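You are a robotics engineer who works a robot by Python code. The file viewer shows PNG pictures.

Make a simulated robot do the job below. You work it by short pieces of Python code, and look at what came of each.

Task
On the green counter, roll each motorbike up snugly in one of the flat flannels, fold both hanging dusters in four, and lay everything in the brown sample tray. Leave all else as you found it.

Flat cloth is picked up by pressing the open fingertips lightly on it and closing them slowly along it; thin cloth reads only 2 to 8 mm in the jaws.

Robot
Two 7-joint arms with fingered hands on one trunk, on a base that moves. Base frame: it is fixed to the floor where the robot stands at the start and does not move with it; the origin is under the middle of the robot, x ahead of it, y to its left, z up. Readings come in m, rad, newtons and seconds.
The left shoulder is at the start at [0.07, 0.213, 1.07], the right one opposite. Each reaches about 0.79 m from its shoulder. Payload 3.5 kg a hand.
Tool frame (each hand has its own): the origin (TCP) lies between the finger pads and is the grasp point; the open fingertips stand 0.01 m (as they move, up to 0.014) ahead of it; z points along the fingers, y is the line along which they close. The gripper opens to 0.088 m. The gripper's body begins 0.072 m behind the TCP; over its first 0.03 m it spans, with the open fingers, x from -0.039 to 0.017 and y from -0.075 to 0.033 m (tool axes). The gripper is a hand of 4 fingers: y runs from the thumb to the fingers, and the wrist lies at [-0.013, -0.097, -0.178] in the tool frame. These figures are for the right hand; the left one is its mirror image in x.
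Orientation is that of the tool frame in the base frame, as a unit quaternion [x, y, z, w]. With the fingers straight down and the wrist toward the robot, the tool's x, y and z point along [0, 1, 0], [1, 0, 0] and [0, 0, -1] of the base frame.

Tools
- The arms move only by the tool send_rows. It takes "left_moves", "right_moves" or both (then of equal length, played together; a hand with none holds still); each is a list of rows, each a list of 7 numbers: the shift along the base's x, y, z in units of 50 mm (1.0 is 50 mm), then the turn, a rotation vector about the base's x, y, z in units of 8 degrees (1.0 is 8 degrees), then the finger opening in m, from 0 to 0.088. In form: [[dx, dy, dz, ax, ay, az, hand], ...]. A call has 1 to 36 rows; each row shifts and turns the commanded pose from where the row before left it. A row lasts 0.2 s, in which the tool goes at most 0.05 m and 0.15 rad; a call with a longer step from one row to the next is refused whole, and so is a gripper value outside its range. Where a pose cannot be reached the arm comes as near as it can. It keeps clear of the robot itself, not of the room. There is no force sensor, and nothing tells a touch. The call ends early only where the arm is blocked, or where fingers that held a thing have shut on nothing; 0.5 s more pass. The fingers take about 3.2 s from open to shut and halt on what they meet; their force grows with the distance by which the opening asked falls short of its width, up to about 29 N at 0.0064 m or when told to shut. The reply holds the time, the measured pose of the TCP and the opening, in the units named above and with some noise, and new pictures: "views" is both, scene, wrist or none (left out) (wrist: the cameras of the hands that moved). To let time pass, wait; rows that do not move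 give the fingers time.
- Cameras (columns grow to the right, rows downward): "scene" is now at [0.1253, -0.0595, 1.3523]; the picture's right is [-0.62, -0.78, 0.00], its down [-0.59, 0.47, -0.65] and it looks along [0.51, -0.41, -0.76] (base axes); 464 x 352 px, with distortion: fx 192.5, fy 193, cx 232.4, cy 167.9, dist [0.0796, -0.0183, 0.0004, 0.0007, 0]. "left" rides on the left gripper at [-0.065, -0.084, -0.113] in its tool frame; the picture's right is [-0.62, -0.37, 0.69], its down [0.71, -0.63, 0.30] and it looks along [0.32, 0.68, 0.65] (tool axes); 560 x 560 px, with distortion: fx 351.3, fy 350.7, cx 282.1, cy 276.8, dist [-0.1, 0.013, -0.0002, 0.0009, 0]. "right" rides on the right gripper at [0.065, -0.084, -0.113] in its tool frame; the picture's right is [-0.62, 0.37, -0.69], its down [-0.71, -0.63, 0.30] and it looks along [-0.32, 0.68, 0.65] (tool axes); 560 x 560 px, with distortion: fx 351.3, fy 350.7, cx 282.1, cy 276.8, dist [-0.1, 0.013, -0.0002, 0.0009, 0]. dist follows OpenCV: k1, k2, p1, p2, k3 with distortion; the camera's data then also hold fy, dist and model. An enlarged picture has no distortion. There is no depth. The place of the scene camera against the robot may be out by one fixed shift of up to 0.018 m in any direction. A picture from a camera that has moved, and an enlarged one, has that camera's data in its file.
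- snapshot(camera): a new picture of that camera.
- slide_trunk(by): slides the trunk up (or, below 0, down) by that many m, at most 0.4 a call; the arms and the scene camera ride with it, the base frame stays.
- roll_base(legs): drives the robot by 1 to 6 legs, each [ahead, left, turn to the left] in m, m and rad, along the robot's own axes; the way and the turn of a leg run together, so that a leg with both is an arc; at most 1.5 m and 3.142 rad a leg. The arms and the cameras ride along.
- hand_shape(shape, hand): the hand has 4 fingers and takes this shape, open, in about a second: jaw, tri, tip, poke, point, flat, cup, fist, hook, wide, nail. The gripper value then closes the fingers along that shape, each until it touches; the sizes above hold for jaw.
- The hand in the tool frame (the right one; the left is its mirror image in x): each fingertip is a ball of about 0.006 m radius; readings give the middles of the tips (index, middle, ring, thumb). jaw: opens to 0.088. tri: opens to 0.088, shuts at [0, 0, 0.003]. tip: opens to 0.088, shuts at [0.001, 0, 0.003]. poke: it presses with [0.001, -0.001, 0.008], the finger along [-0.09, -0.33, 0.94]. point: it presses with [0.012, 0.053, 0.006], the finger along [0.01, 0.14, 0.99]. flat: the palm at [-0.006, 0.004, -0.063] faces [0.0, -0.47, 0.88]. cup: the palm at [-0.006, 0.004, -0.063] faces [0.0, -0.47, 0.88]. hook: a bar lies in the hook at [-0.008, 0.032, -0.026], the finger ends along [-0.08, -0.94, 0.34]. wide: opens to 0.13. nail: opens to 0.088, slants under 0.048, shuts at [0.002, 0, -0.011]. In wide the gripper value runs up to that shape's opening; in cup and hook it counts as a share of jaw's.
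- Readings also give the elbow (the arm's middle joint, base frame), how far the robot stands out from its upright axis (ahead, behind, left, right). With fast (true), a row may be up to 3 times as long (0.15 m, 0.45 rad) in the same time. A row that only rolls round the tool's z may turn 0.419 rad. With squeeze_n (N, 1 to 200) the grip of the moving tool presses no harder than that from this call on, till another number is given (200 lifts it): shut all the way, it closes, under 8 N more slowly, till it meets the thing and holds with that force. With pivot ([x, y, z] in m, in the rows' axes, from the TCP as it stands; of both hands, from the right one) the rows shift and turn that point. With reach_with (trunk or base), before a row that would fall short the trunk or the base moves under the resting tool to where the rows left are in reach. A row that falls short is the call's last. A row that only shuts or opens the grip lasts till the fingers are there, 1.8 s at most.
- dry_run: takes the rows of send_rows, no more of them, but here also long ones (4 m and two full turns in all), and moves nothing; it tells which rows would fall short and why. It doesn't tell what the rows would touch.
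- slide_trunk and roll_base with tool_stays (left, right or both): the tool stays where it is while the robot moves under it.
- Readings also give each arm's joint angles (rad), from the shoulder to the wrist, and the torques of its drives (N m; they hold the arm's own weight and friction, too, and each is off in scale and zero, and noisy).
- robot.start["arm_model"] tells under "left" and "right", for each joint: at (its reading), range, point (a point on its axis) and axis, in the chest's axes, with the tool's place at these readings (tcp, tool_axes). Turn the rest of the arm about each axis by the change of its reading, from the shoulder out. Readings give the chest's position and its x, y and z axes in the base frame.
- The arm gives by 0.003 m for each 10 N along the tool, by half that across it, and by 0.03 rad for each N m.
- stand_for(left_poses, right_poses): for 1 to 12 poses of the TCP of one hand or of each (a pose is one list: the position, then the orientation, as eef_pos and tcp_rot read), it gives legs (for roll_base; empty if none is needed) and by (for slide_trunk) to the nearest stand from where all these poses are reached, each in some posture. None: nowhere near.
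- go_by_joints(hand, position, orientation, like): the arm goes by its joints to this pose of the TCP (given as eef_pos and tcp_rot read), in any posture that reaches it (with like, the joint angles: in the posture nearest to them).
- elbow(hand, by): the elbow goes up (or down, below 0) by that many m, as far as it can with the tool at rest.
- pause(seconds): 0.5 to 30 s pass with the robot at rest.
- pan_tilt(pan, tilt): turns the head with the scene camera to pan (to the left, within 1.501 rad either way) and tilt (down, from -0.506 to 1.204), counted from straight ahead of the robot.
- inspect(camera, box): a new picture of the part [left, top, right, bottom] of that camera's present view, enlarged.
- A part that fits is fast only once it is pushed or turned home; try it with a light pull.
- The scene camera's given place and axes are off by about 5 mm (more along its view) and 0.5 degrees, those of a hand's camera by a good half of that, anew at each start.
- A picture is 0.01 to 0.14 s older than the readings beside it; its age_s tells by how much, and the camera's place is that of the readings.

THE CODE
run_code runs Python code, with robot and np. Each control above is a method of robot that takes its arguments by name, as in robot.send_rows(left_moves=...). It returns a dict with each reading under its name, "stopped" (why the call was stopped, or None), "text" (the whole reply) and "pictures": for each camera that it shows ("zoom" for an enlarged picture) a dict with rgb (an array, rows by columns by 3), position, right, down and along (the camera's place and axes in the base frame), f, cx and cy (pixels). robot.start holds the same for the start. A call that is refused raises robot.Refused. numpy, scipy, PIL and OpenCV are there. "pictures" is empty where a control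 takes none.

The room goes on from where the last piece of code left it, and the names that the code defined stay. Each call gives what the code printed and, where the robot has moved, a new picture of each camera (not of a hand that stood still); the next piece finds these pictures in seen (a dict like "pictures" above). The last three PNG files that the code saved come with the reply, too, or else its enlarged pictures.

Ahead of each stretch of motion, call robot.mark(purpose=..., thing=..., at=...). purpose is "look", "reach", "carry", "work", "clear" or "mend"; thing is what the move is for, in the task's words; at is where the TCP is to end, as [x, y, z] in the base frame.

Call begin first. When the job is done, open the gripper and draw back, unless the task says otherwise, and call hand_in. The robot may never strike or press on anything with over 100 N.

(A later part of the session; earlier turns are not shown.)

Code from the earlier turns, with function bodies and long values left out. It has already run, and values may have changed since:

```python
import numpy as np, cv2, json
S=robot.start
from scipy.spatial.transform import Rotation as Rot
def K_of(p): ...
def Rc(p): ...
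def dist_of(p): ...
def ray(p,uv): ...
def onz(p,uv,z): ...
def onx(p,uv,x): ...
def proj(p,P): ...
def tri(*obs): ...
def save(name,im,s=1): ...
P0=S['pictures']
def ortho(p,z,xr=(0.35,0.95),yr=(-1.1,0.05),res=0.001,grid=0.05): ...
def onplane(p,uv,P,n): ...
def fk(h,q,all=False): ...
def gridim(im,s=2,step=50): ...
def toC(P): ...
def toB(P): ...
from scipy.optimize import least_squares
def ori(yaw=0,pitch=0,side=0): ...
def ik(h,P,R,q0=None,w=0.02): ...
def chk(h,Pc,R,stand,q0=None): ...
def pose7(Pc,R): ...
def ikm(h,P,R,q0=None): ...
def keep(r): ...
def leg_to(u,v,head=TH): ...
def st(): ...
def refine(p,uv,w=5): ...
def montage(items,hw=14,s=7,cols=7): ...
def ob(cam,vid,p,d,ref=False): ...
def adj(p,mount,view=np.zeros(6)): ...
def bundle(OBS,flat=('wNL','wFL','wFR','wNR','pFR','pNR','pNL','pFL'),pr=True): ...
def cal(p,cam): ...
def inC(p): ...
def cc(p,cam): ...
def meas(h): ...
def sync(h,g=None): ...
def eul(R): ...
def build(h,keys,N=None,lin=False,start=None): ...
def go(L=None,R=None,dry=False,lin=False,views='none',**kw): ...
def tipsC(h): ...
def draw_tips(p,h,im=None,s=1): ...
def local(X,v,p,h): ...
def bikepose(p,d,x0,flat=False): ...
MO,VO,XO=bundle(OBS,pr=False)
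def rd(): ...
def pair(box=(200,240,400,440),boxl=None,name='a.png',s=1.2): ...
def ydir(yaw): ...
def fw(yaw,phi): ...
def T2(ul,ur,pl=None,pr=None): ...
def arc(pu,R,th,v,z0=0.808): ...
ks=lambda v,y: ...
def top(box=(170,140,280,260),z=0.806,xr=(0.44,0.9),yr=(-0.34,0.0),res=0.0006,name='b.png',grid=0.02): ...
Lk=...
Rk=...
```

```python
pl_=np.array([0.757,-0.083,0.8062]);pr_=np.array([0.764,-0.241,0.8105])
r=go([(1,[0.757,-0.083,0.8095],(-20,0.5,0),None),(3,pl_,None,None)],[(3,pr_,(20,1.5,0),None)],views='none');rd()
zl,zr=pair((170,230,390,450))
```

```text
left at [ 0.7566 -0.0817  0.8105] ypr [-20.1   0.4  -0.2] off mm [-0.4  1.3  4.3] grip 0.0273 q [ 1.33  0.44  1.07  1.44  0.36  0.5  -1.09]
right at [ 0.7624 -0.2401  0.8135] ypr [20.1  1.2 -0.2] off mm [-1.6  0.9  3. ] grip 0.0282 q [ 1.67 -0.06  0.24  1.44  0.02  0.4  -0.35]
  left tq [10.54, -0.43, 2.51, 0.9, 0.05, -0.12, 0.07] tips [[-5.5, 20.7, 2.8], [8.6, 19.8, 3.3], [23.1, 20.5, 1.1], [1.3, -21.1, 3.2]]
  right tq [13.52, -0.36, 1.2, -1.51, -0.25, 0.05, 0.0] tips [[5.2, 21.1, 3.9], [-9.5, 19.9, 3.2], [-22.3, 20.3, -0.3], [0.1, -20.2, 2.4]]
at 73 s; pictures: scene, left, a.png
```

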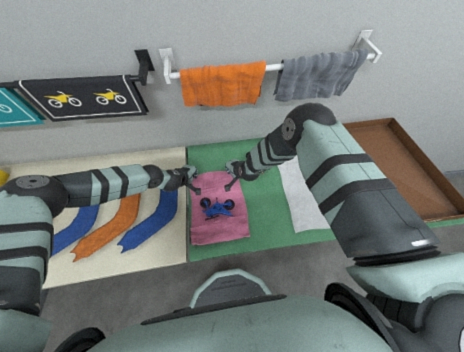

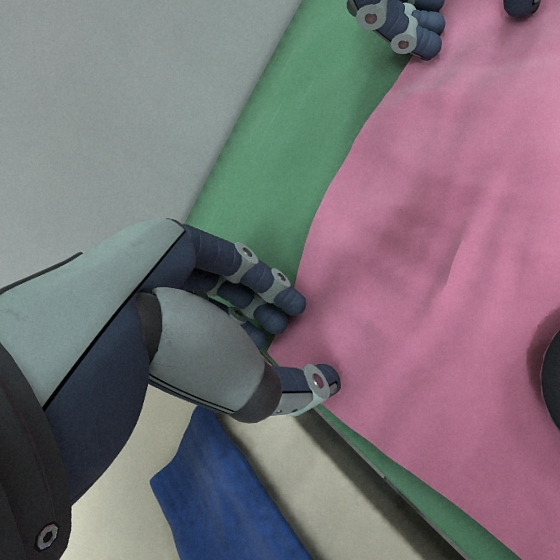

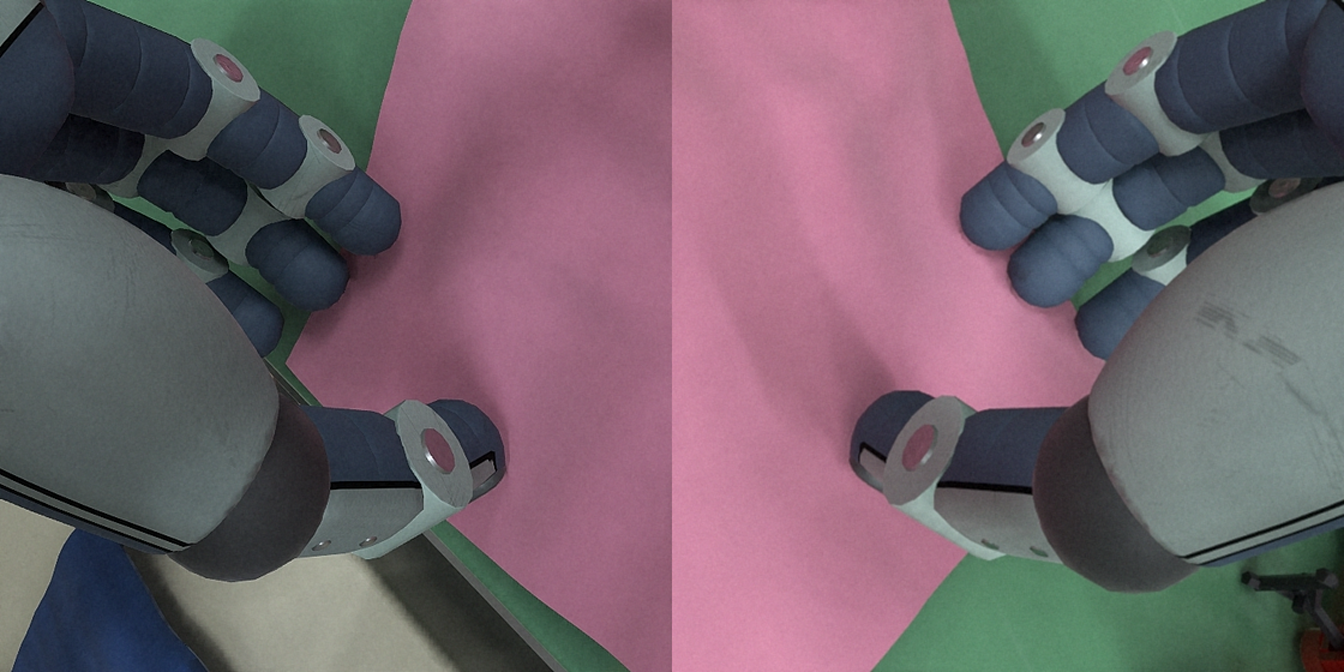

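```python
robot.mark(purpose='work',thing='pink flannel',at=list(toB([0.635,-0.24,0.845])))
r=go([(5,pl_-0.010*ydir(-20)+[0,0,0.001],None,0.0),(8,None,None,None)],[(5,pr_-0.010*ydir(20),None,0.0),(8,None,None,None)],lin=True);rd()
zl,zr=pair((170,230,390,450))
```

```text
left at [ 0.7464 -0.08    0.8105] ypr [-20.2   0.6  -0.5] off mm [-1.2 -0.4  3.3] grip 0.0 q [ 1.34  0.47  1.05  1.5   0.35  0.53 -1.09]
right at [ 0.7541 -0.2416  0.8139] ypr [20.2  1.5 -0. ] off mm [-0.5  2.8  3.4] grip 0.0 q [ 1.68 -0.05  0.24  1.48  0.01  0.44 -0.36]
  left tq [11.41, 2.09, 2.22, 0.37, 0.45, 0.52, -0.1] tips [[-5.4, 2.1, 2.9], [8.8, -0.3, 3.5], [22.9, -2.2, 0.1], [2.4, -4.4, 3.1]]
  right tq [12.92, 1.37, -0.41, -1.15, 0.71, -0.03, -0.11] tips [[6.3, 3.0, 3.6], [-9.4, 3.4, 3.9], [-22.7, -2.7, -0.4], [-0.3, -7.9, 2.9]]
at 76 s; pictures: scene, right, left, a.png
```

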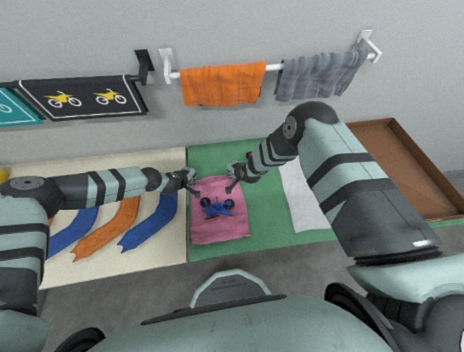

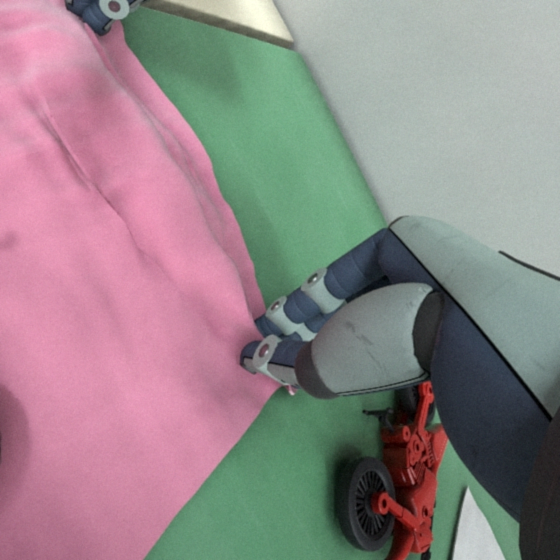

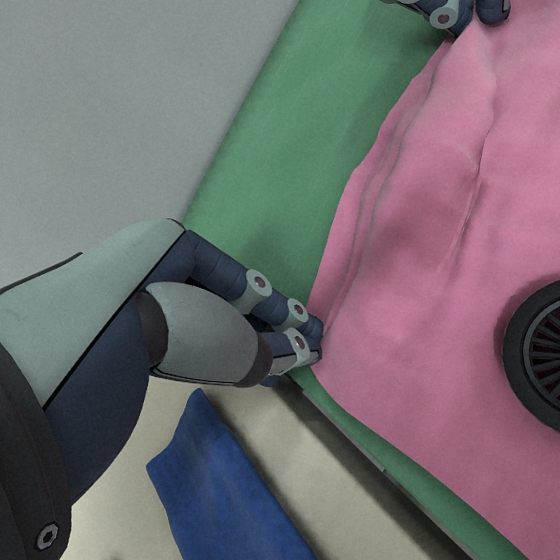

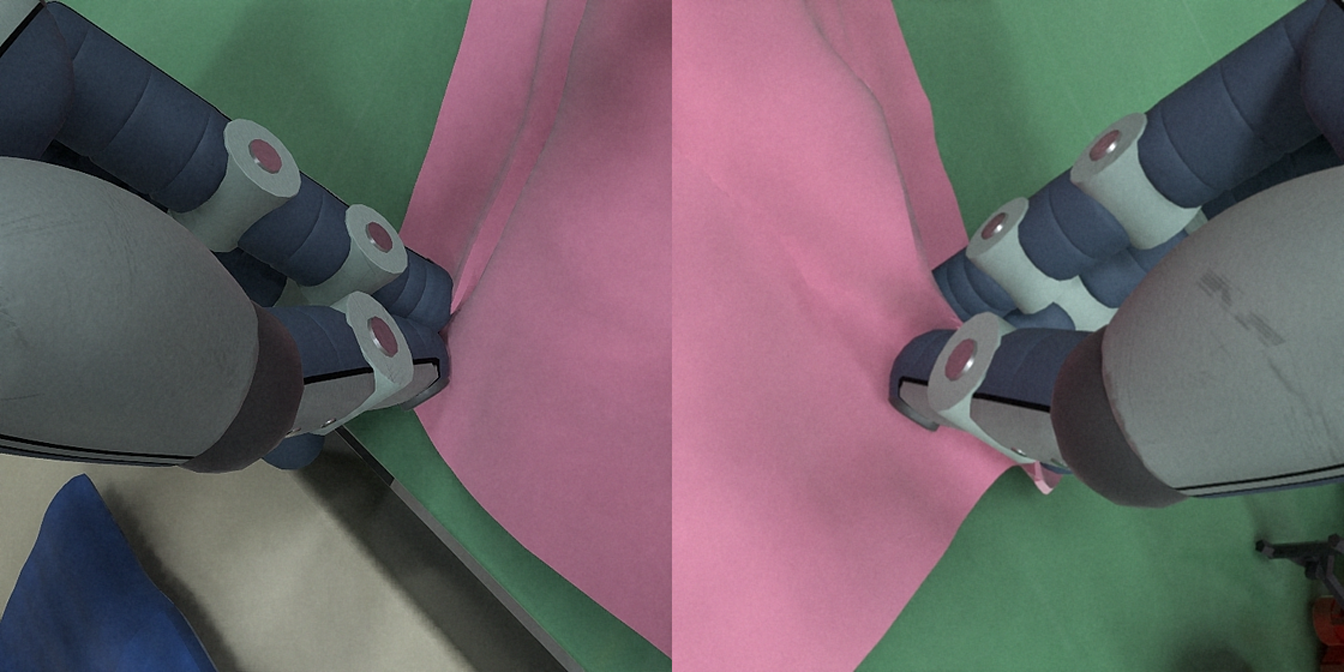

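```python
Lk=[(4,[0.735,-0.081,0.845],fw(-20,-5),None),(8,[0.70,-0.083,0.870],fw(-20,-16),None),(12,[0.66,-0.084,0.868],fw(-20,-29),None),(16,[0.628,-0.084,0.845],fw(-20,-40),None)]
Rk=[(4,[0.739,-0.243,0.847],fw(20,-5),None),(8,[0.70,-0.243,0.875],fw(20,-16),None),(12,[0.656,-0.243,0.872],fw(20,-29),None),(16,[0.620,-0.243,0.845],fw(20,-40),None)]
go(Lk,Rk,dry=True)
r=go(Lk,Rk,views='wrist');rd();zs=top(z=0.815)
```

```text
left max step 0.013 m 0.063 rad
right max step 0.015 m 0.063 rad
every row is in reach
left fingertips at the last pose, as now bent (base frame): [[0.617, -0.148, 0.843], [0.622, -0.134, 0.845], [0.623, -0.12, 0.85], [0.616, -0.139, 0.841]]
right fingertips at the last pose, as now bent (base frame): [[0.598, -0.297, 0.844], [0.598, -0.309, 0.846], [0.595, -0.323, 0.85], [0.589, -0.303, 0.839]]
left at [ 0.6271 -0.0823  0.8455] ypr [-15.8  38.5  12.7] off mm [-0.9  1.7  0.5] grip 0.0 q [ 1.41 -0.4  -0.17  1.92 -0.68  1.86 -0.73]
right at [ 0.6184 -0.2423  0.8459] ypr [ 15.7  38.4 -12.8] off mm [-1.6  0.7  0.9] grip 0.0 q [ 1.42 -0.14  0.24  1.95  0.17  1.85 -0.34]
  left tq [10.01, -1.05, -0.91, 1.93, -0.21, 0.77, 0.12] tips [[-6.8, 2.0, 3.3], [9.8, 2.9, 3.9], [22.5, 2.2, 0.1], [1.4, -0.2, -0.7]]
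  right tq [10.52, -1.16, 1.3, 1.25, -0.13, 0.61, -0.03] tips [[4.3, 3.1, 3.9], [-8.5, 1.6, 4.4], [-22.7, -2.7, -0.4], [-0.3, -7.9, 2.9]]
at 80 s; pictures: scene, right, left, b.png
```

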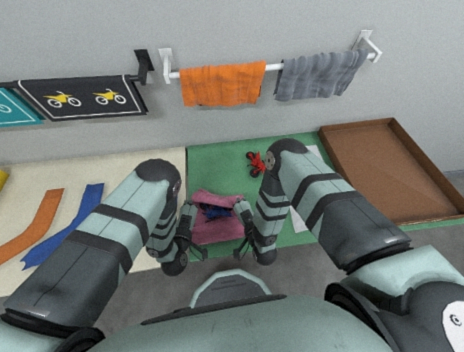

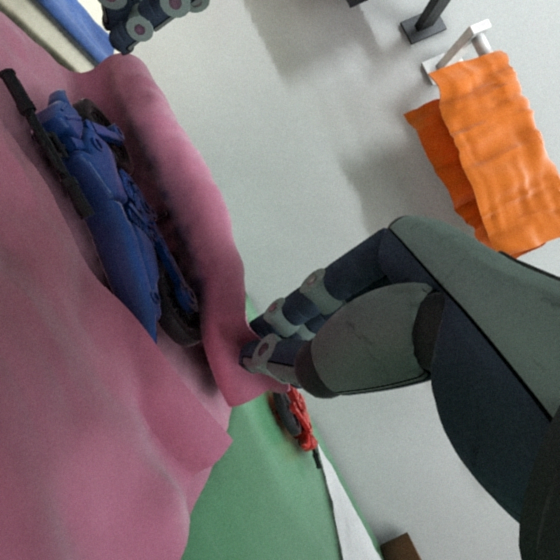

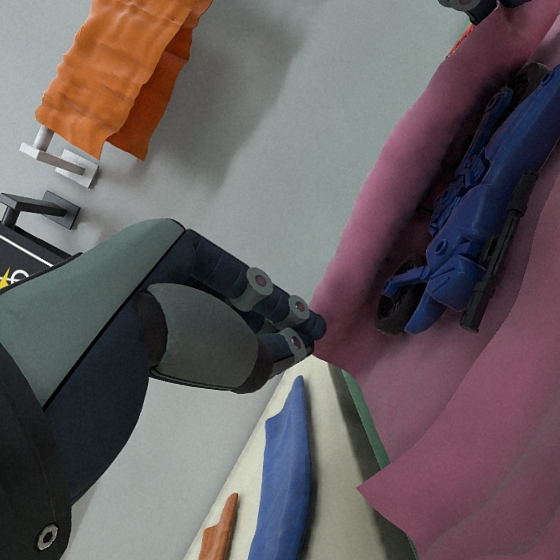

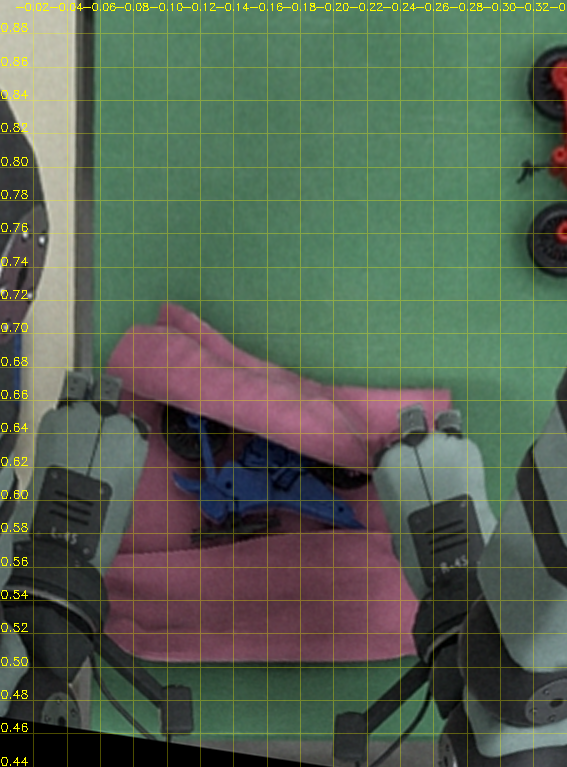

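```python
zs=robot.inspect(camera='scene',box=[180,175,255,232])['pictures']['zoom']
save('a.png',gridim(zs['rgb'],2.2))
z=robot.inspect(camera='right',box=[20,0,300,420])['pictures']['zoom'];save('b.png',z['rgb'],1.3)
```

```text
at 80 s; pictures: a.png, b.png
```

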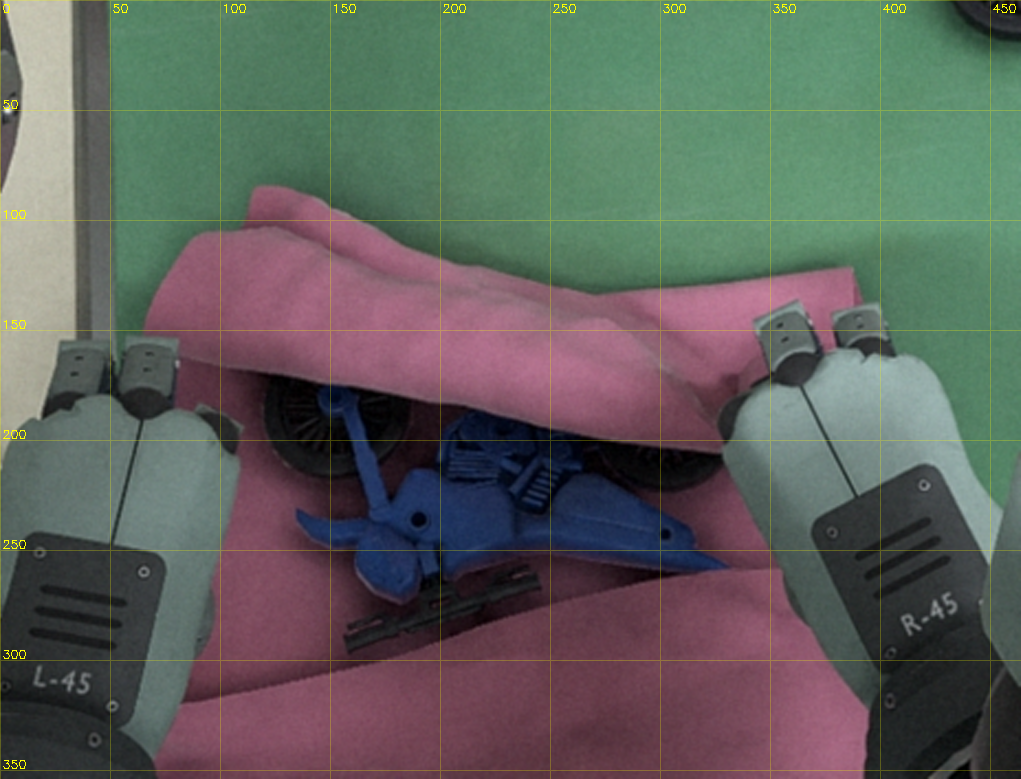

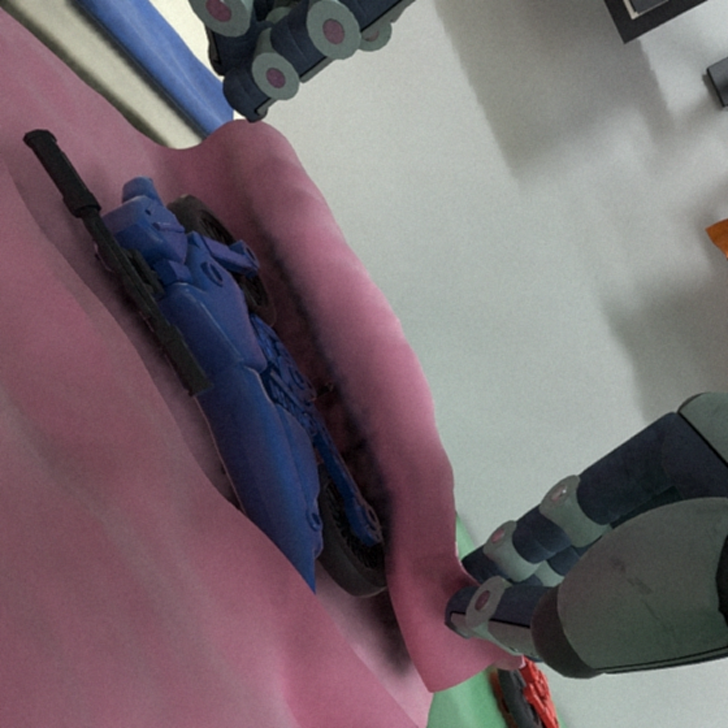

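```python
robot.mark(purpose='mend',thing='pink flannel',at=list(toB([0.70,-0.092,0.812])))
r=go([(4,[0.635,-0.08,0.868],fw(-22,-30),0.028),(13,[0.698,-0.088,0.852],(-30,0,0),None)],None,views='both');rd()
zl=robot.inspect(camera='left',box=[240,200,520,480])['pictures']['zoom']
zs=robot.inspect(camera='scene',box=[180,170,255,227])['pictures']['zoom']
save('a.png',gridim(draw_tips(cc(zl,'left'),'left'),1.5));save('b.png',gridim(zs['rgb'],2))
```

```text
left at [ 0.6981 -0.0862  0.8526] ypr [-30.    0.1   0.1] off mm [0.1 1.8 0.6] grip 0.0291 q [ 1.81  0.14  0.35  1.8  -0.02  0.51 -0.68]
  left tq [12.73, -0.4, 2.03, -0.06, -0.5, 0.38, 0.08] tips [[-5.2, 19.8, 3.1], [8.9, 19.8, 3.7], [24.8, 20.9, -0.2], [-0.4, -21.4, 1.8]]
  right tq [10.92, -0.48, 1.35, 1.41, -0.12, 0.63, 0.06] tips [[4.3, 3.1, 3.9], [-8.5, 1.6, 4.4], [-22.7, -2.7, -0.4], [-0.3, -7.9, 2.9]]
at 83 s; pictures: scene, left, a.png, b.png
```

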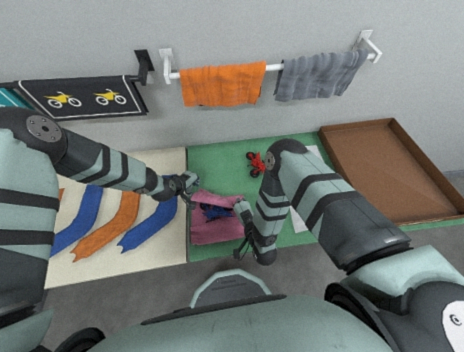

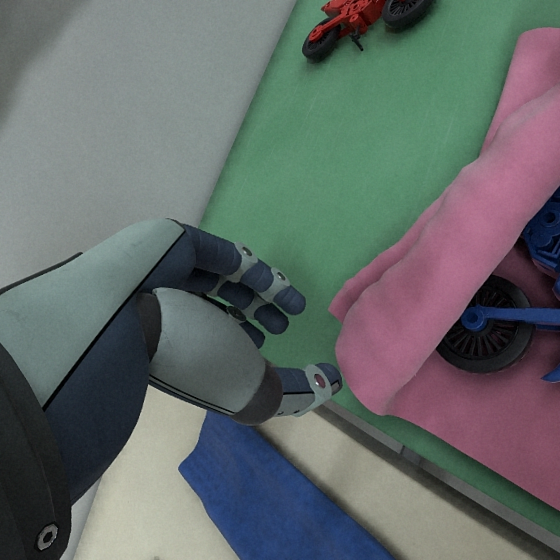

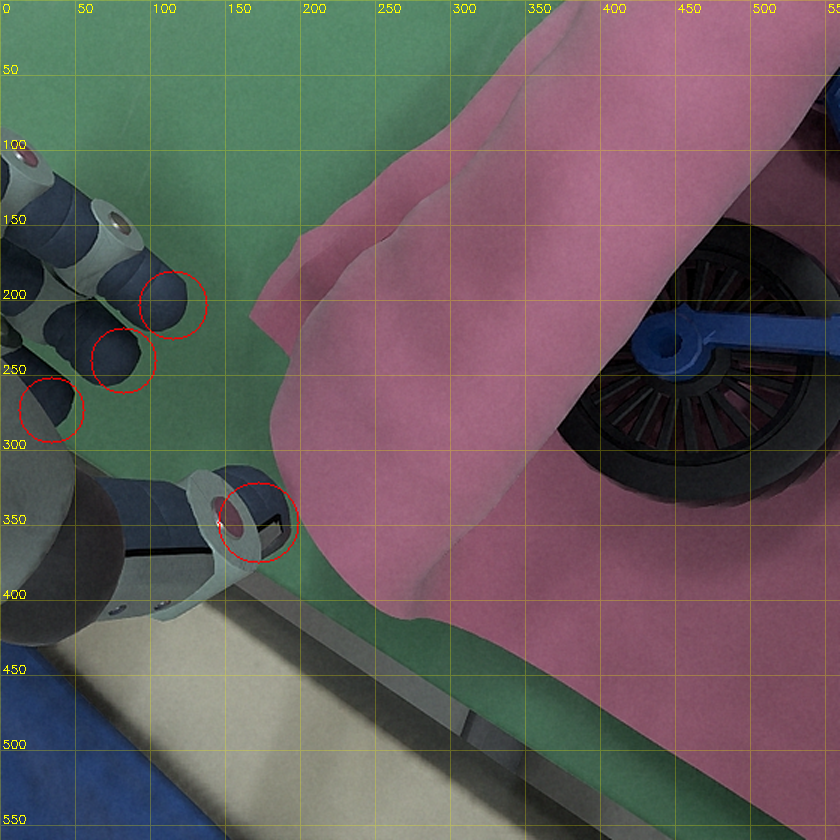

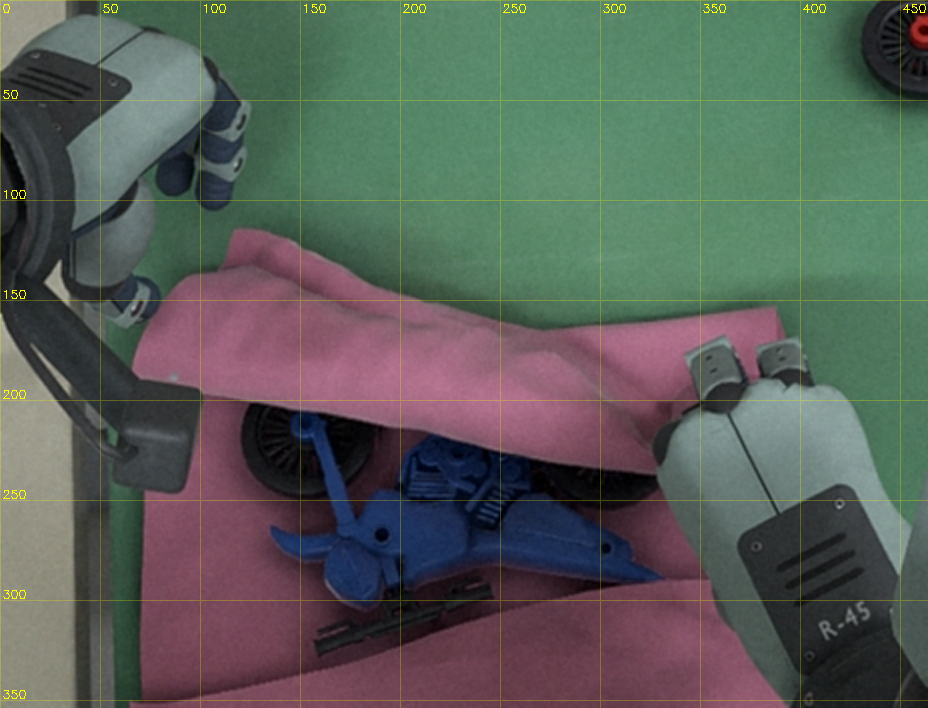

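```python
pl,ps=cc(zl,'left'),cc(zs,'scene')
print('hub',tri((pl,(447,229)),(ps,(152,213))))
print('corner',tri((pl,(166,211)),(ps,(116,115))))
print('edge2',tri((pl,(200,158)),(ps,(146,120))))
print('bulge',tri((pl,(180,285)),(ps,(90,139))))
print('crest end',tri((pl,(272,412)),(ps,(66,185))))
for z in (0.805,0.815,0.825): print(z,onz(pl,(166,211),z),onz(ps,(116,115),z))
```

```text
hub (array([ 0.6407, -0.1184,  0.8335]), [0.001223069356365358, 0.0012230693563653615])
corner (array([ 0.7059, -0.1021,  0.8388]), [0.0015117058985703671, 0.001511705898570394])
edge2 (array([ 0.7004, -0.1192,  0.8387]), [0.00014737303256507286, 0.00014737303256502263])
bulge (array([ 0.689 , -0.0863,  0.8444]), [0.0019236407388810225, 0.0019236407388810014])
crest end (array([ 0.7011, -0.0545,  0.7573]), [0.00045156744903209985, 0.00045156744903206104])
0.805 [ 0.7339 -0.1043  0.805 ] [ 0.7244 -0.0968  0.805 ]
0.815 [ 0.7253 -0.104   0.815 ] [ 0.7191 -0.0979  0.815 ]
0.825 [ 0.7168 -0.1038  0.825 ] [ 0.7139 -0.0991  0.825 ]
at 83 s; pictures: none, as the robot has not moved
```

```python
Lk=[(6,[0.715,-0.106,0.856],fw(-22,36),0.036),(10,[0.713,-0.107,0.833],fw(-22,40),None)]
r=go(Lk,None,views='wrist');rd()
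zl=robot.inspect(camera='left',box=[220,220,480,480])['pictures']['zoom']
zs=robot.inspect(camera='scene',box=[180,170,255,227])['pictures']['zoom']
save('a.png',zl['rgb'],1.3);save('b.png',zs['rgb'],1.6)
```

```text
left max step 0.008 m 0.150 rad
left at [ 0.7127 -0.105   0.8333] ypr [-17.3 -37.7 -13.8] off mm [-0.3  2.   0.3] grip 0.036 q [ 1.6  -0.02  0.43  1.03  0.24 -0.63 -0.39]
  left tq [15.89, 0.41, 1.78, -2.23, -0.3, 0.04, 0.03] tips [[-4.2, 23.6, 2.9], [9.1, 23.4, 3.1], [24.0, 25.2, 0.1], [-0.5, -24.9, 1.9]]
  right tq [10.9, -0.58, 1.15, 1.35, -0.13, 0.63, 0.03] tips [[4.3, 3.1, 3.9], [-8.5, 1.6, 4.4], [-22.7, -2.7, -0.4], [-0.3, -7.9, 2.9]]
at 86 s; pictures: scene, left, a.png, b.png
```

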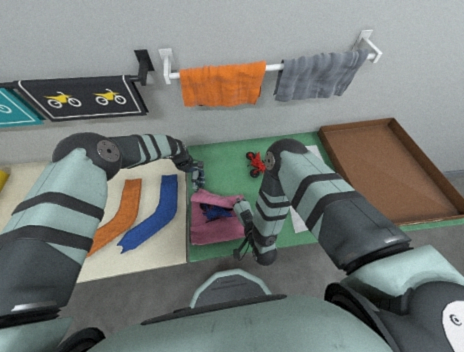

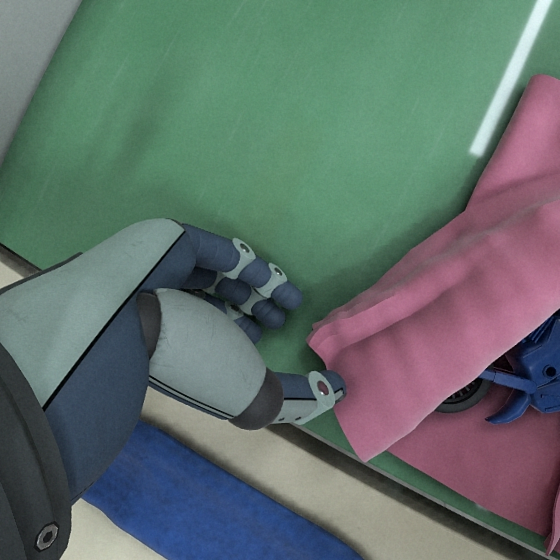

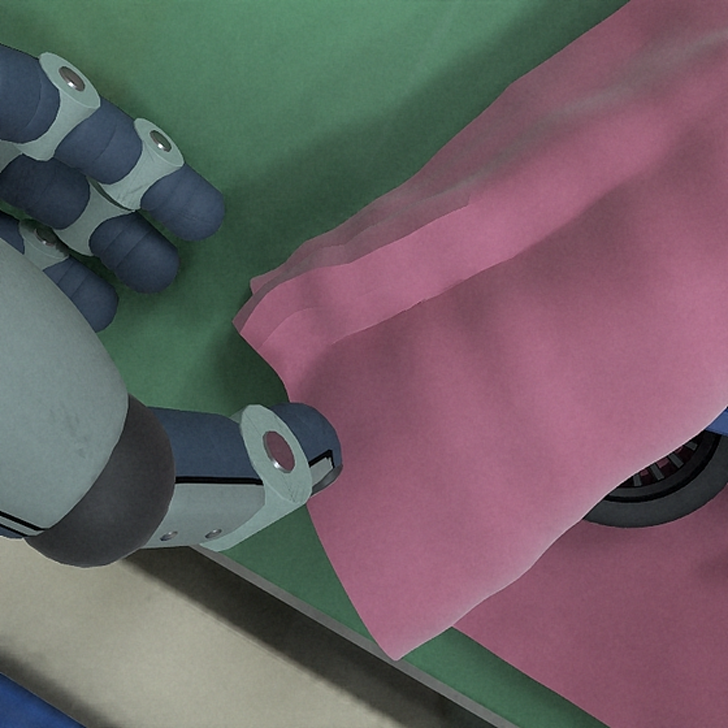

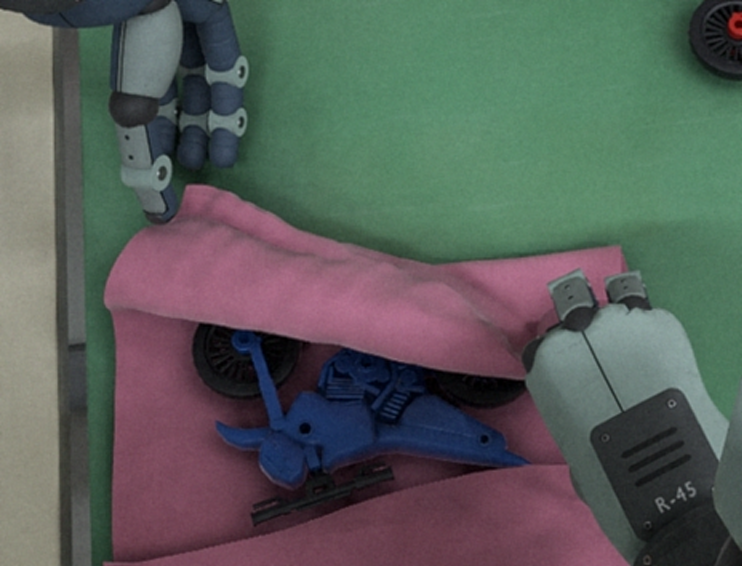

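```python
r=go([(6,[0.700,-0.113,0.828],None,0.0),(9,None,None,None)],None,squeeze_n=8);rd()
r=go([(5,[0.69,-0.103,0.858],fw(-22,24),None)],None,views='wrist');rd()
zs=robot.inspect(camera='scene',box=[180,170,255,227])['pictures']['zoom'];save('b.png',zs['rgb'],1.6)
```

```text
left at [ 0.6999 -0.1111  0.8292] ypr [-17.3 -37.7 -13.8] off mm [-0.1  1.9  1.2] grip 0.0 q [ 1.61 -0.02  0.44  1.1   0.25 -0.58 -0.38]
  left tq [15.2, 0.05, 1.83, -2.26, -0.34, -0.01, 0.02] tips [[-5.9, 3.8, 4.0], [10.2, 0.0, 3.7], [22.8, -2.3, 0.1], [0.2, -4.7, 3.2]]
  right tq [10.88, -0.5, 1.63, 1.48, -0.11, 0.62, 0.02] tips [[4.3, 3.1, 3.9], [-8.5, 1.6, 4.4], [-22.7, -2.7, -0.4], [-0.3, -7.9, 2.9]]
left at [ 0.6895 -0.1012  0.8595] ypr [-20.4 -22.6  -8.9] off mm [-0.5  1.8  1.5] grip 0.0 q [ 1.82  0.09  0.47  1.56  0.25 -0.08 -0.39]
  left tq [13.85, -0.19, 2.46, -1.67, -0.36, 0.1, 0.04] tips [[-5.4, 3.9, 4.6], [9.9, 0.9, 4.0], [23.0, 2.0, 0.3], [0.2, -3.8, 3.2]]
  right tq [11.15, -0.25, 1.49, 1.56, -0.14, 0.64, 0.05] tips [[4.3, 3.1, 3.9], [-8.5, 1.6, 4.4], [-22.7, -2.7, -0.4], [-0.3, -7.9, 2.9]]
at 90 s; pictures: scene, left, b.png
```

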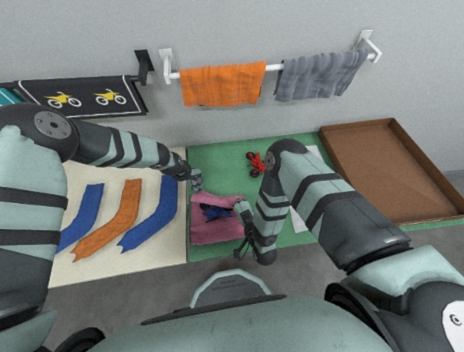

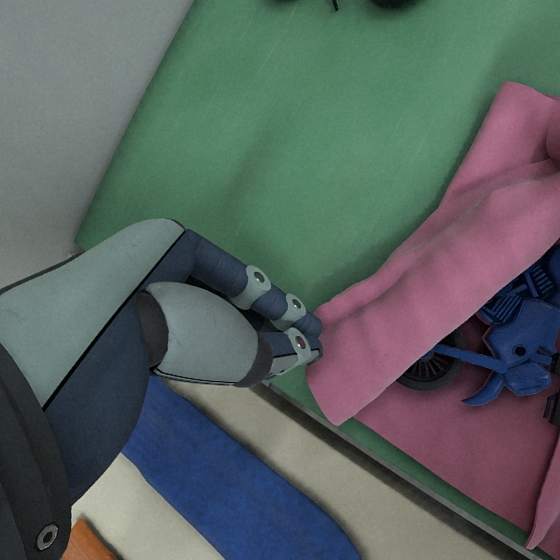

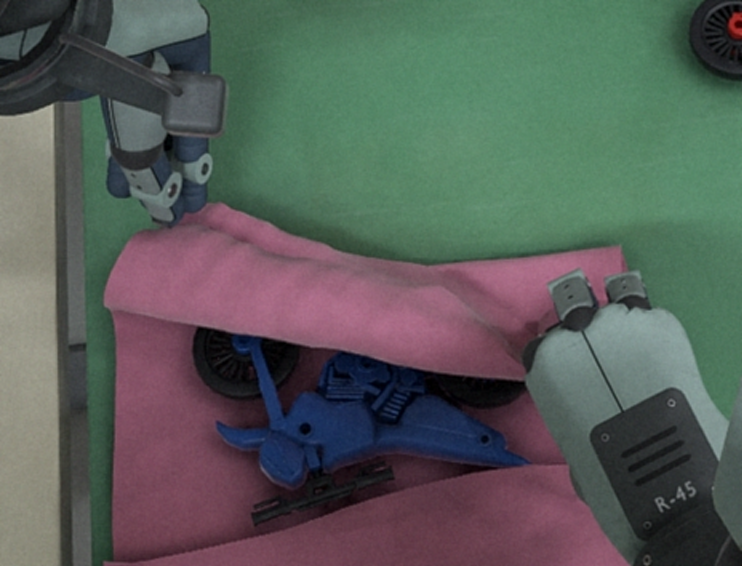

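```python
zl2=robot.inspect(camera='left',box=[240,230,480,470])['pictures']['zoom']
save('a.png',gridim(zl2['rgb'],1.5))
# fingertips in the start pictures (jaw fully open)
def cropgrid(p,box,s=6,step=10):
    im=cv2.resize(p['rgb'][box[1]:box[3],box[0]:box[2]],None,fx=s,fy=s,interpolation=cv2.INTER_CUBIC).copy();return im
def tipcam(h,mount,T):
    m=1 if h=='right' else -1
    p=P0[h];R=Rot.from_quat(S[h+'_tcp_rot']).as_matrix();return proj(adj(p,mount),np.array(T)@R.T+S[h+'_eef_pos'])
ims=[]
for h,box in (('left',(200,220,400,490)),('right',(170,220,370,490))):
    im=cropgrid(P0[h],box,3);m=1 if h=='right' else -1
    T=np.array([[0.005*m,0.049,0.002],[-0.009*m,0.05,0.003],[-0.023*m,0.05,0],[0,-0.05,0.001]])
    for mt,col in ((np.zeros(6),(0,255,0)),(MO[h],(255,0,0))):
        for uv,t in zip(tipcam(h,mt,T),T):
            d=np.dot(t-np.array([0.065*m,-0.084,-0.113]),[-0.32*m,0.68,0.65])
            cv2.circle(im,(int((uv[0]-box[0]+.5)*3),int((uv[1]-box[1]+.5)*3)),int(0.006*351/d*3),col,1)
    ims.append(im)
save('b.png',np.hstack(ims))
```

```text
at 91 s; pictures: a.png, b.png
```

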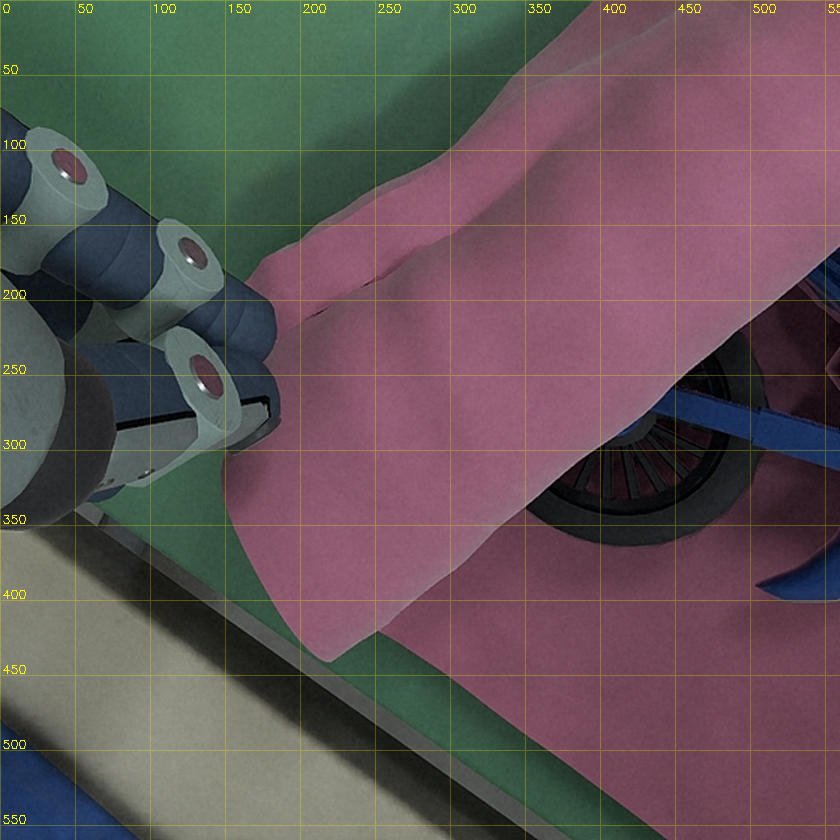

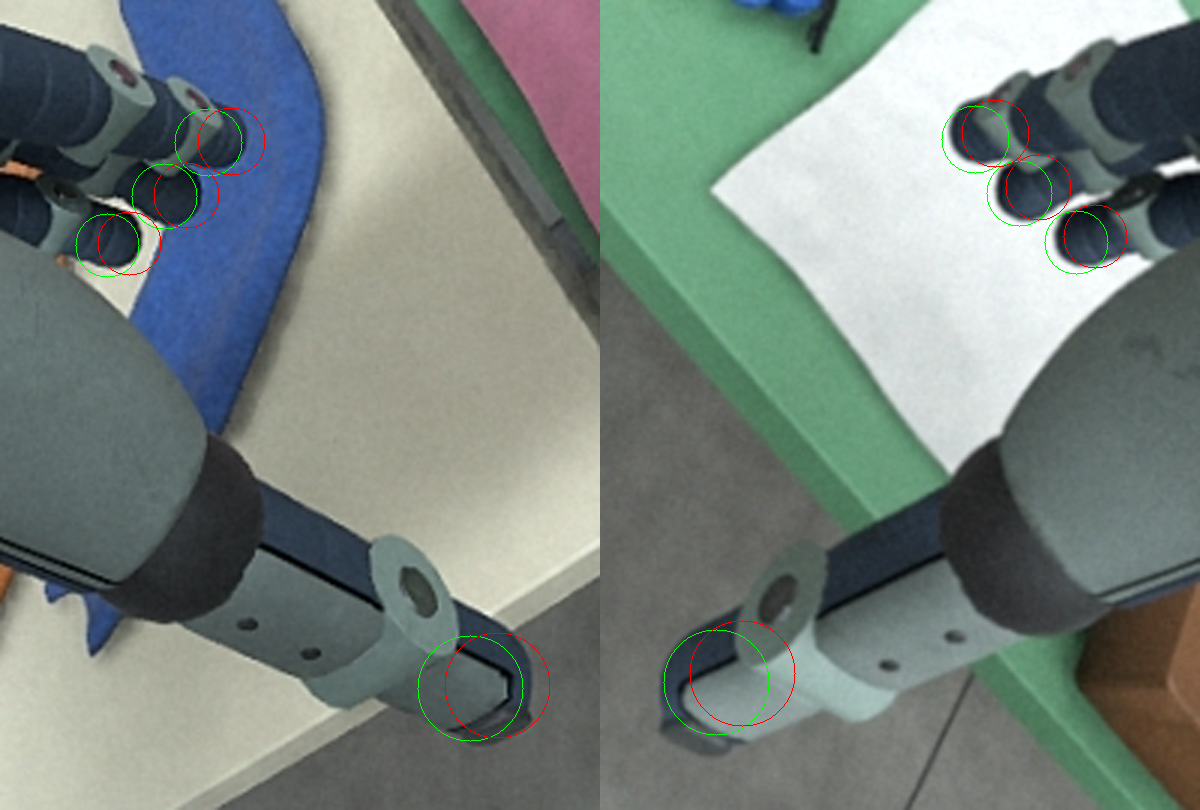

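```python
for h,du in (('left',(1.3,-0.5)),('right',(1.7,-1.0))):
    m=1 if h=='right' else -1;T=np.array([[0.005*m,0.049,0.002],[-0.009*m,0.05,0.003],[-0.023*m,0.05,0]]);tg=tipcam(h,np.zeros(6),T)+du
    s=least_squares(lambda t:(tipcam(h,np.r_[MO[h][:3],t,0],T)-tg).ravel(),[0,0]);MO[h]=np.r_[MO[h][:3],s.x,0];print(h,MO[h])
r=go([(6,[0.706,-0.112,0.848],(-20,0,0),0.031),(11,[0.705,-0.112,0.8092],None,None)],None,views='wrist');rd()
zs=robot.inspect(camera='scene',box=[180,170,255,227])['pictures']['zoom'];save('b.png',zs['rgb'],1.6)
```

```text
left [ 0.0007 -0.0049 -0.0059  0.0002  0.0003  0.    ]
right [-0.005  -0.001  -0.0061 -0.0007 -0.0003  0.    ]
left at [ 0.7045 -0.1104  0.8105] ypr [-20.1  -0.1  -0.1] off mm [-0.5  1.6  1.3] grip 0.0288 q [ 1.67  0.02  0.41  1.64  0.17  0.57 -0.4 ]
  left tq [13.48, -0.16, 2.04, -0.16, -0.28, 0.44, 0.09] tips [[-5.3, 21.0, 2.8], [8.9, 21.0, 3.0], [22.8, 21.8, -0.3], [0.1, -22.3, 3.1]]
  right tq [10.7, -0.47, 1.41, 1.32, -0.11, 0.67, 0.02] tips [[4.3, 3.1, 3.9], [-8.5, 1.6, 4.4], [-22.7, -2.7, -0.4], [-0.3, -7.9, 2.9]]
at 94 s; pictures: scene, left, b.png
```

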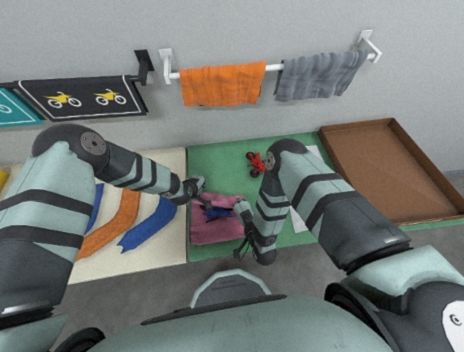

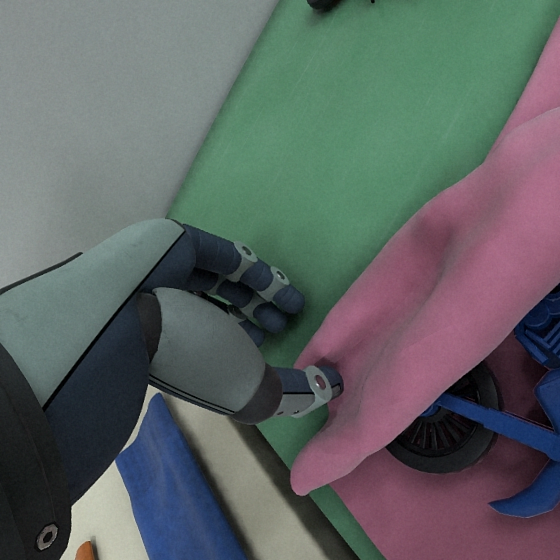

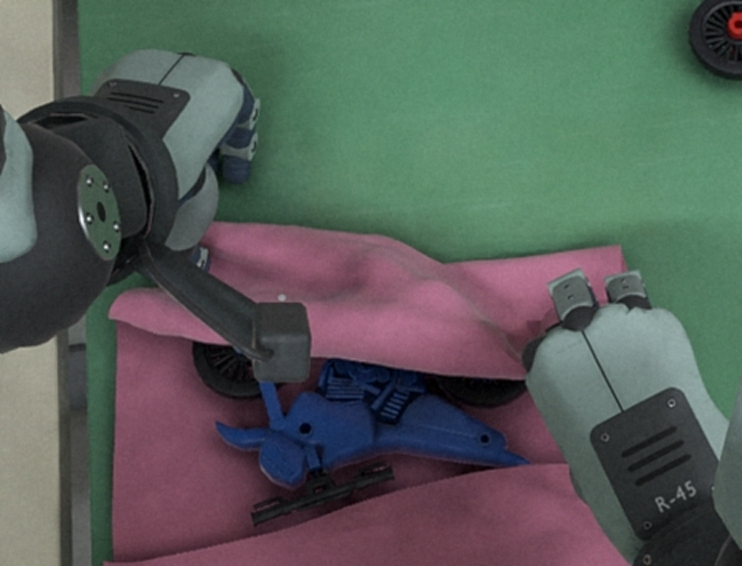

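```python
p_=np.array([0.705,-0.112,0.8088])
r=go([(6,p_-0.014*ydir(-20),(-20,-0.5,0),0.0),(9,None,None,None)],None,lin=True,squeeze_n=9);rd()
zl=robot.inspect(camera='left',box=[220,240,440,460])['pictures']['zoom'];save('a.png',zl['rgb'],1)
r=go([(5,[0.688,-0.102,0.85],fw(-20,-4),None)],None,views='wrist');rd()
zs=robot.inspect(camera='scene',box=[180,170,255,227])['pictures']['zoom'];save('b.png',zs['rgb'],1.6)
```

```text
left at [ 0.691  -0.1058  0.8106] ypr [-20.1  -0.7  -0.2] off mm [-0.8  1.5  1.8] grip 0.0 q [ 1.68  0.03  0.4   1.7   0.16  0.61 -0.4 ]
  left tq [11.95, 0.27, 1.31, 0.19, 0.03, 0.31, 0.0] tips [[-4.4, 4.5, 4.5], [7.8, 2.3, 4.5], [23.1, -2.4, 0.0], [0.5, -7.2, 3.9]]
  right tq [10.75, -0.25, 1.18, 1.62, -0.11, 0.65, 0.02] tips [[4.3, 3.1, 3.9], [-8.5, 1.6, 4.4], [-22.7, -2.7, -0.4], [-0.3, -7.9, 2.9]]
left at [ 0.688  -0.1     0.8508] ypr [-20.1   3.7   1.1] off mm [-0.   2.   0.8] grip 0.0 q [ 1.79  0.05  0.4   1.86  0.18  0.73 -0.39]
  left tq [12.54, 0.78, 1.79, 0.14, -0.31, 0.57, 0.04] tips [[-3.2, 4.8, 3.9], [7.7, 1.7, 4.7], [23.1, -2.4, 0.0], [0.5, -7.2, 3.9]]
  right tq [10.73, -0.4, 0.91, 1.47, -0.11, 0.64, 0.0] tips [[4.3, 3.1, 3.9], [-8.5, 1.6, 4.4], [-22.7, -2.7, -0.4], [-0.3, -7.9, 2.9]]
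at 97 s; pictures: scene, left, a.png, b.png
```

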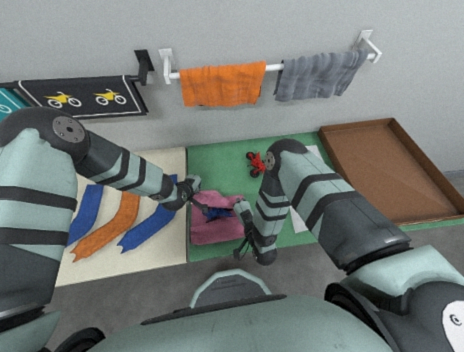

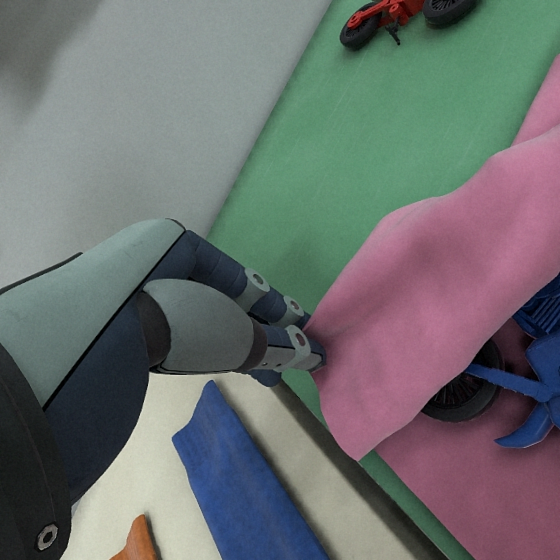

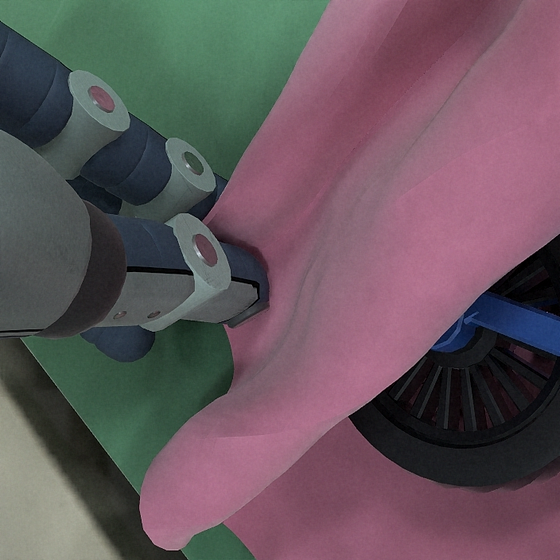

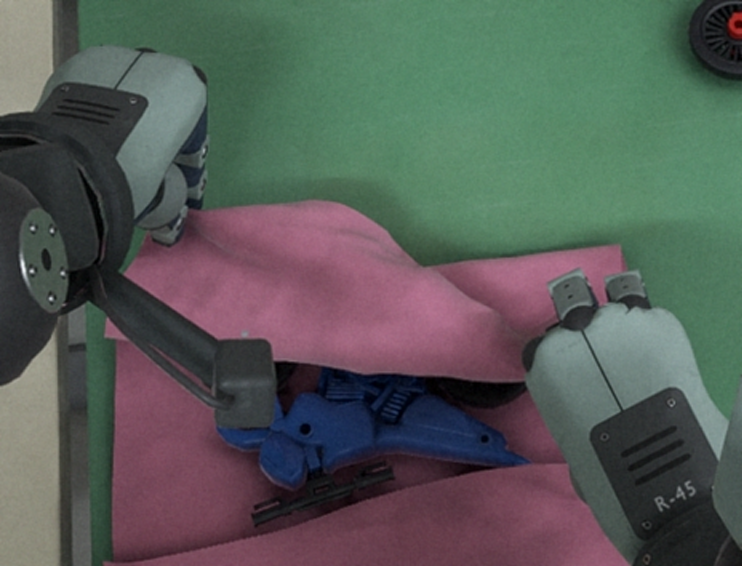

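```python
robot.mark(purpose='work',thing='pink flannel',at=list(toB([0.614,-0.084,0.845])))
r=go([(4,[0.668,-0.09,0.874],fw(-20,-15),None),(8,[0.638,-0.085,0.868],fw(-20,-28),None),(12,[0.614,-0.083,0.845],fw(-20,-38),None)],None,views='both');rd();zs=top(z=0.82,xr=(0.46,0.76),res=0.0005)
```

```text
left at [ 0.6135 -0.0807  0.8461] ypr [-16.1  36.5  12.1] off mm [-0.5  2.3  1.1] grip 0.0 q [ 1.44 -0.17  0.17  1.99  0.05  1.83 -0.38]
  left tq [10.73, 0.04, 0.81, 2.69, -0.08, 0.71, 0.0] tips [[-3.2, 4.8, 3.9], [7.7, 1.7, 4.7], [23.1, -2.4, 0.0], [0.5, -7.2, 3.9]]
  right tq [10.91, -0.76, 1.27, 1.17, -0.08, 0.67, 0.02] tips [[4.3, 3.1, 3.9], [-8.5, 1.6, 4.4], [-22.7, -2.7, -0.4], [-0.3, -7.9, 2.9]]
at 100 s; pictures: scene, left, b.png
```

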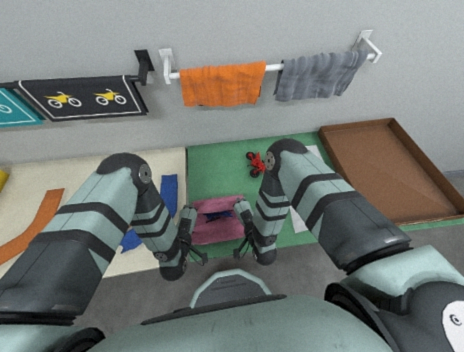

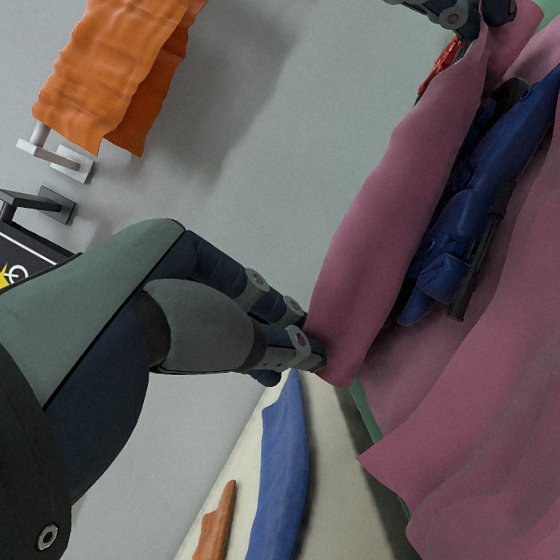

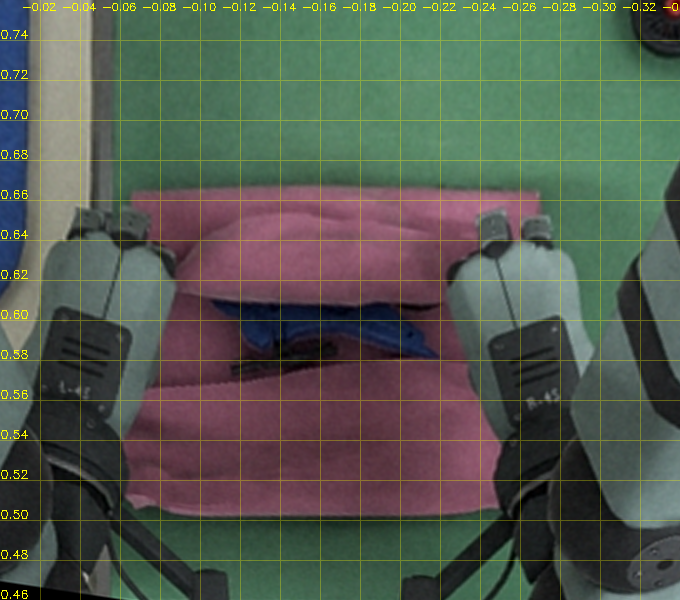

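```python
robot.mark(purpose='clear',thing='pink flannel',at=list(toB([0.58,-0.24,0.845])))
r=go([(5,[0.608,-0.083,0.843],None,0.026),(6,None,None,None)],[(5,[0.612,-0.243,0.843],None,0.026),(6,None,None,None)],views='wrist');rd();zs=top(z=0.82,xr=(0.46,0.76),res=0.0005)
```

```text
left at [ 0.6078 -0.0818  0.8442] ypr [-16.1  36.2  12.2] off mm [-0.2  1.2  1.2] grip 0.0255 q [ 1.43 -0.17  0.18  1.99  0.05  1.84 -0.39]
right at [ 0.6109 -0.2418  0.8447] ypr [ 15.7  38.4 -12.8] off mm [-1.1  1.2  1.7] grip 0.0279 q [ 1.4  -0.14  0.24  1.96  0.17  1.87 -0.35]
  left tq [9.88, -0.59, 0.73, 2.64, -0.1, 0.74, 0.06] tips [[-5.2, 18.5, 4.0], [8.6, 19.1, 3.8], [22.6, 20.0, 0.6], [-0.4, -19.7, 2.2]]
  right tq [10.42, -0.58, 1.31, 1.53, -0.1, 0.63, 0.02] tips [[5.5, 19.5, 3.3], [-8.9, 18.9, 2.7], [-22.6, 18.8, -0.2], [0.1, -19.7, 1.3]]
at 102 s; pictures: scene, right, left, b.png
```

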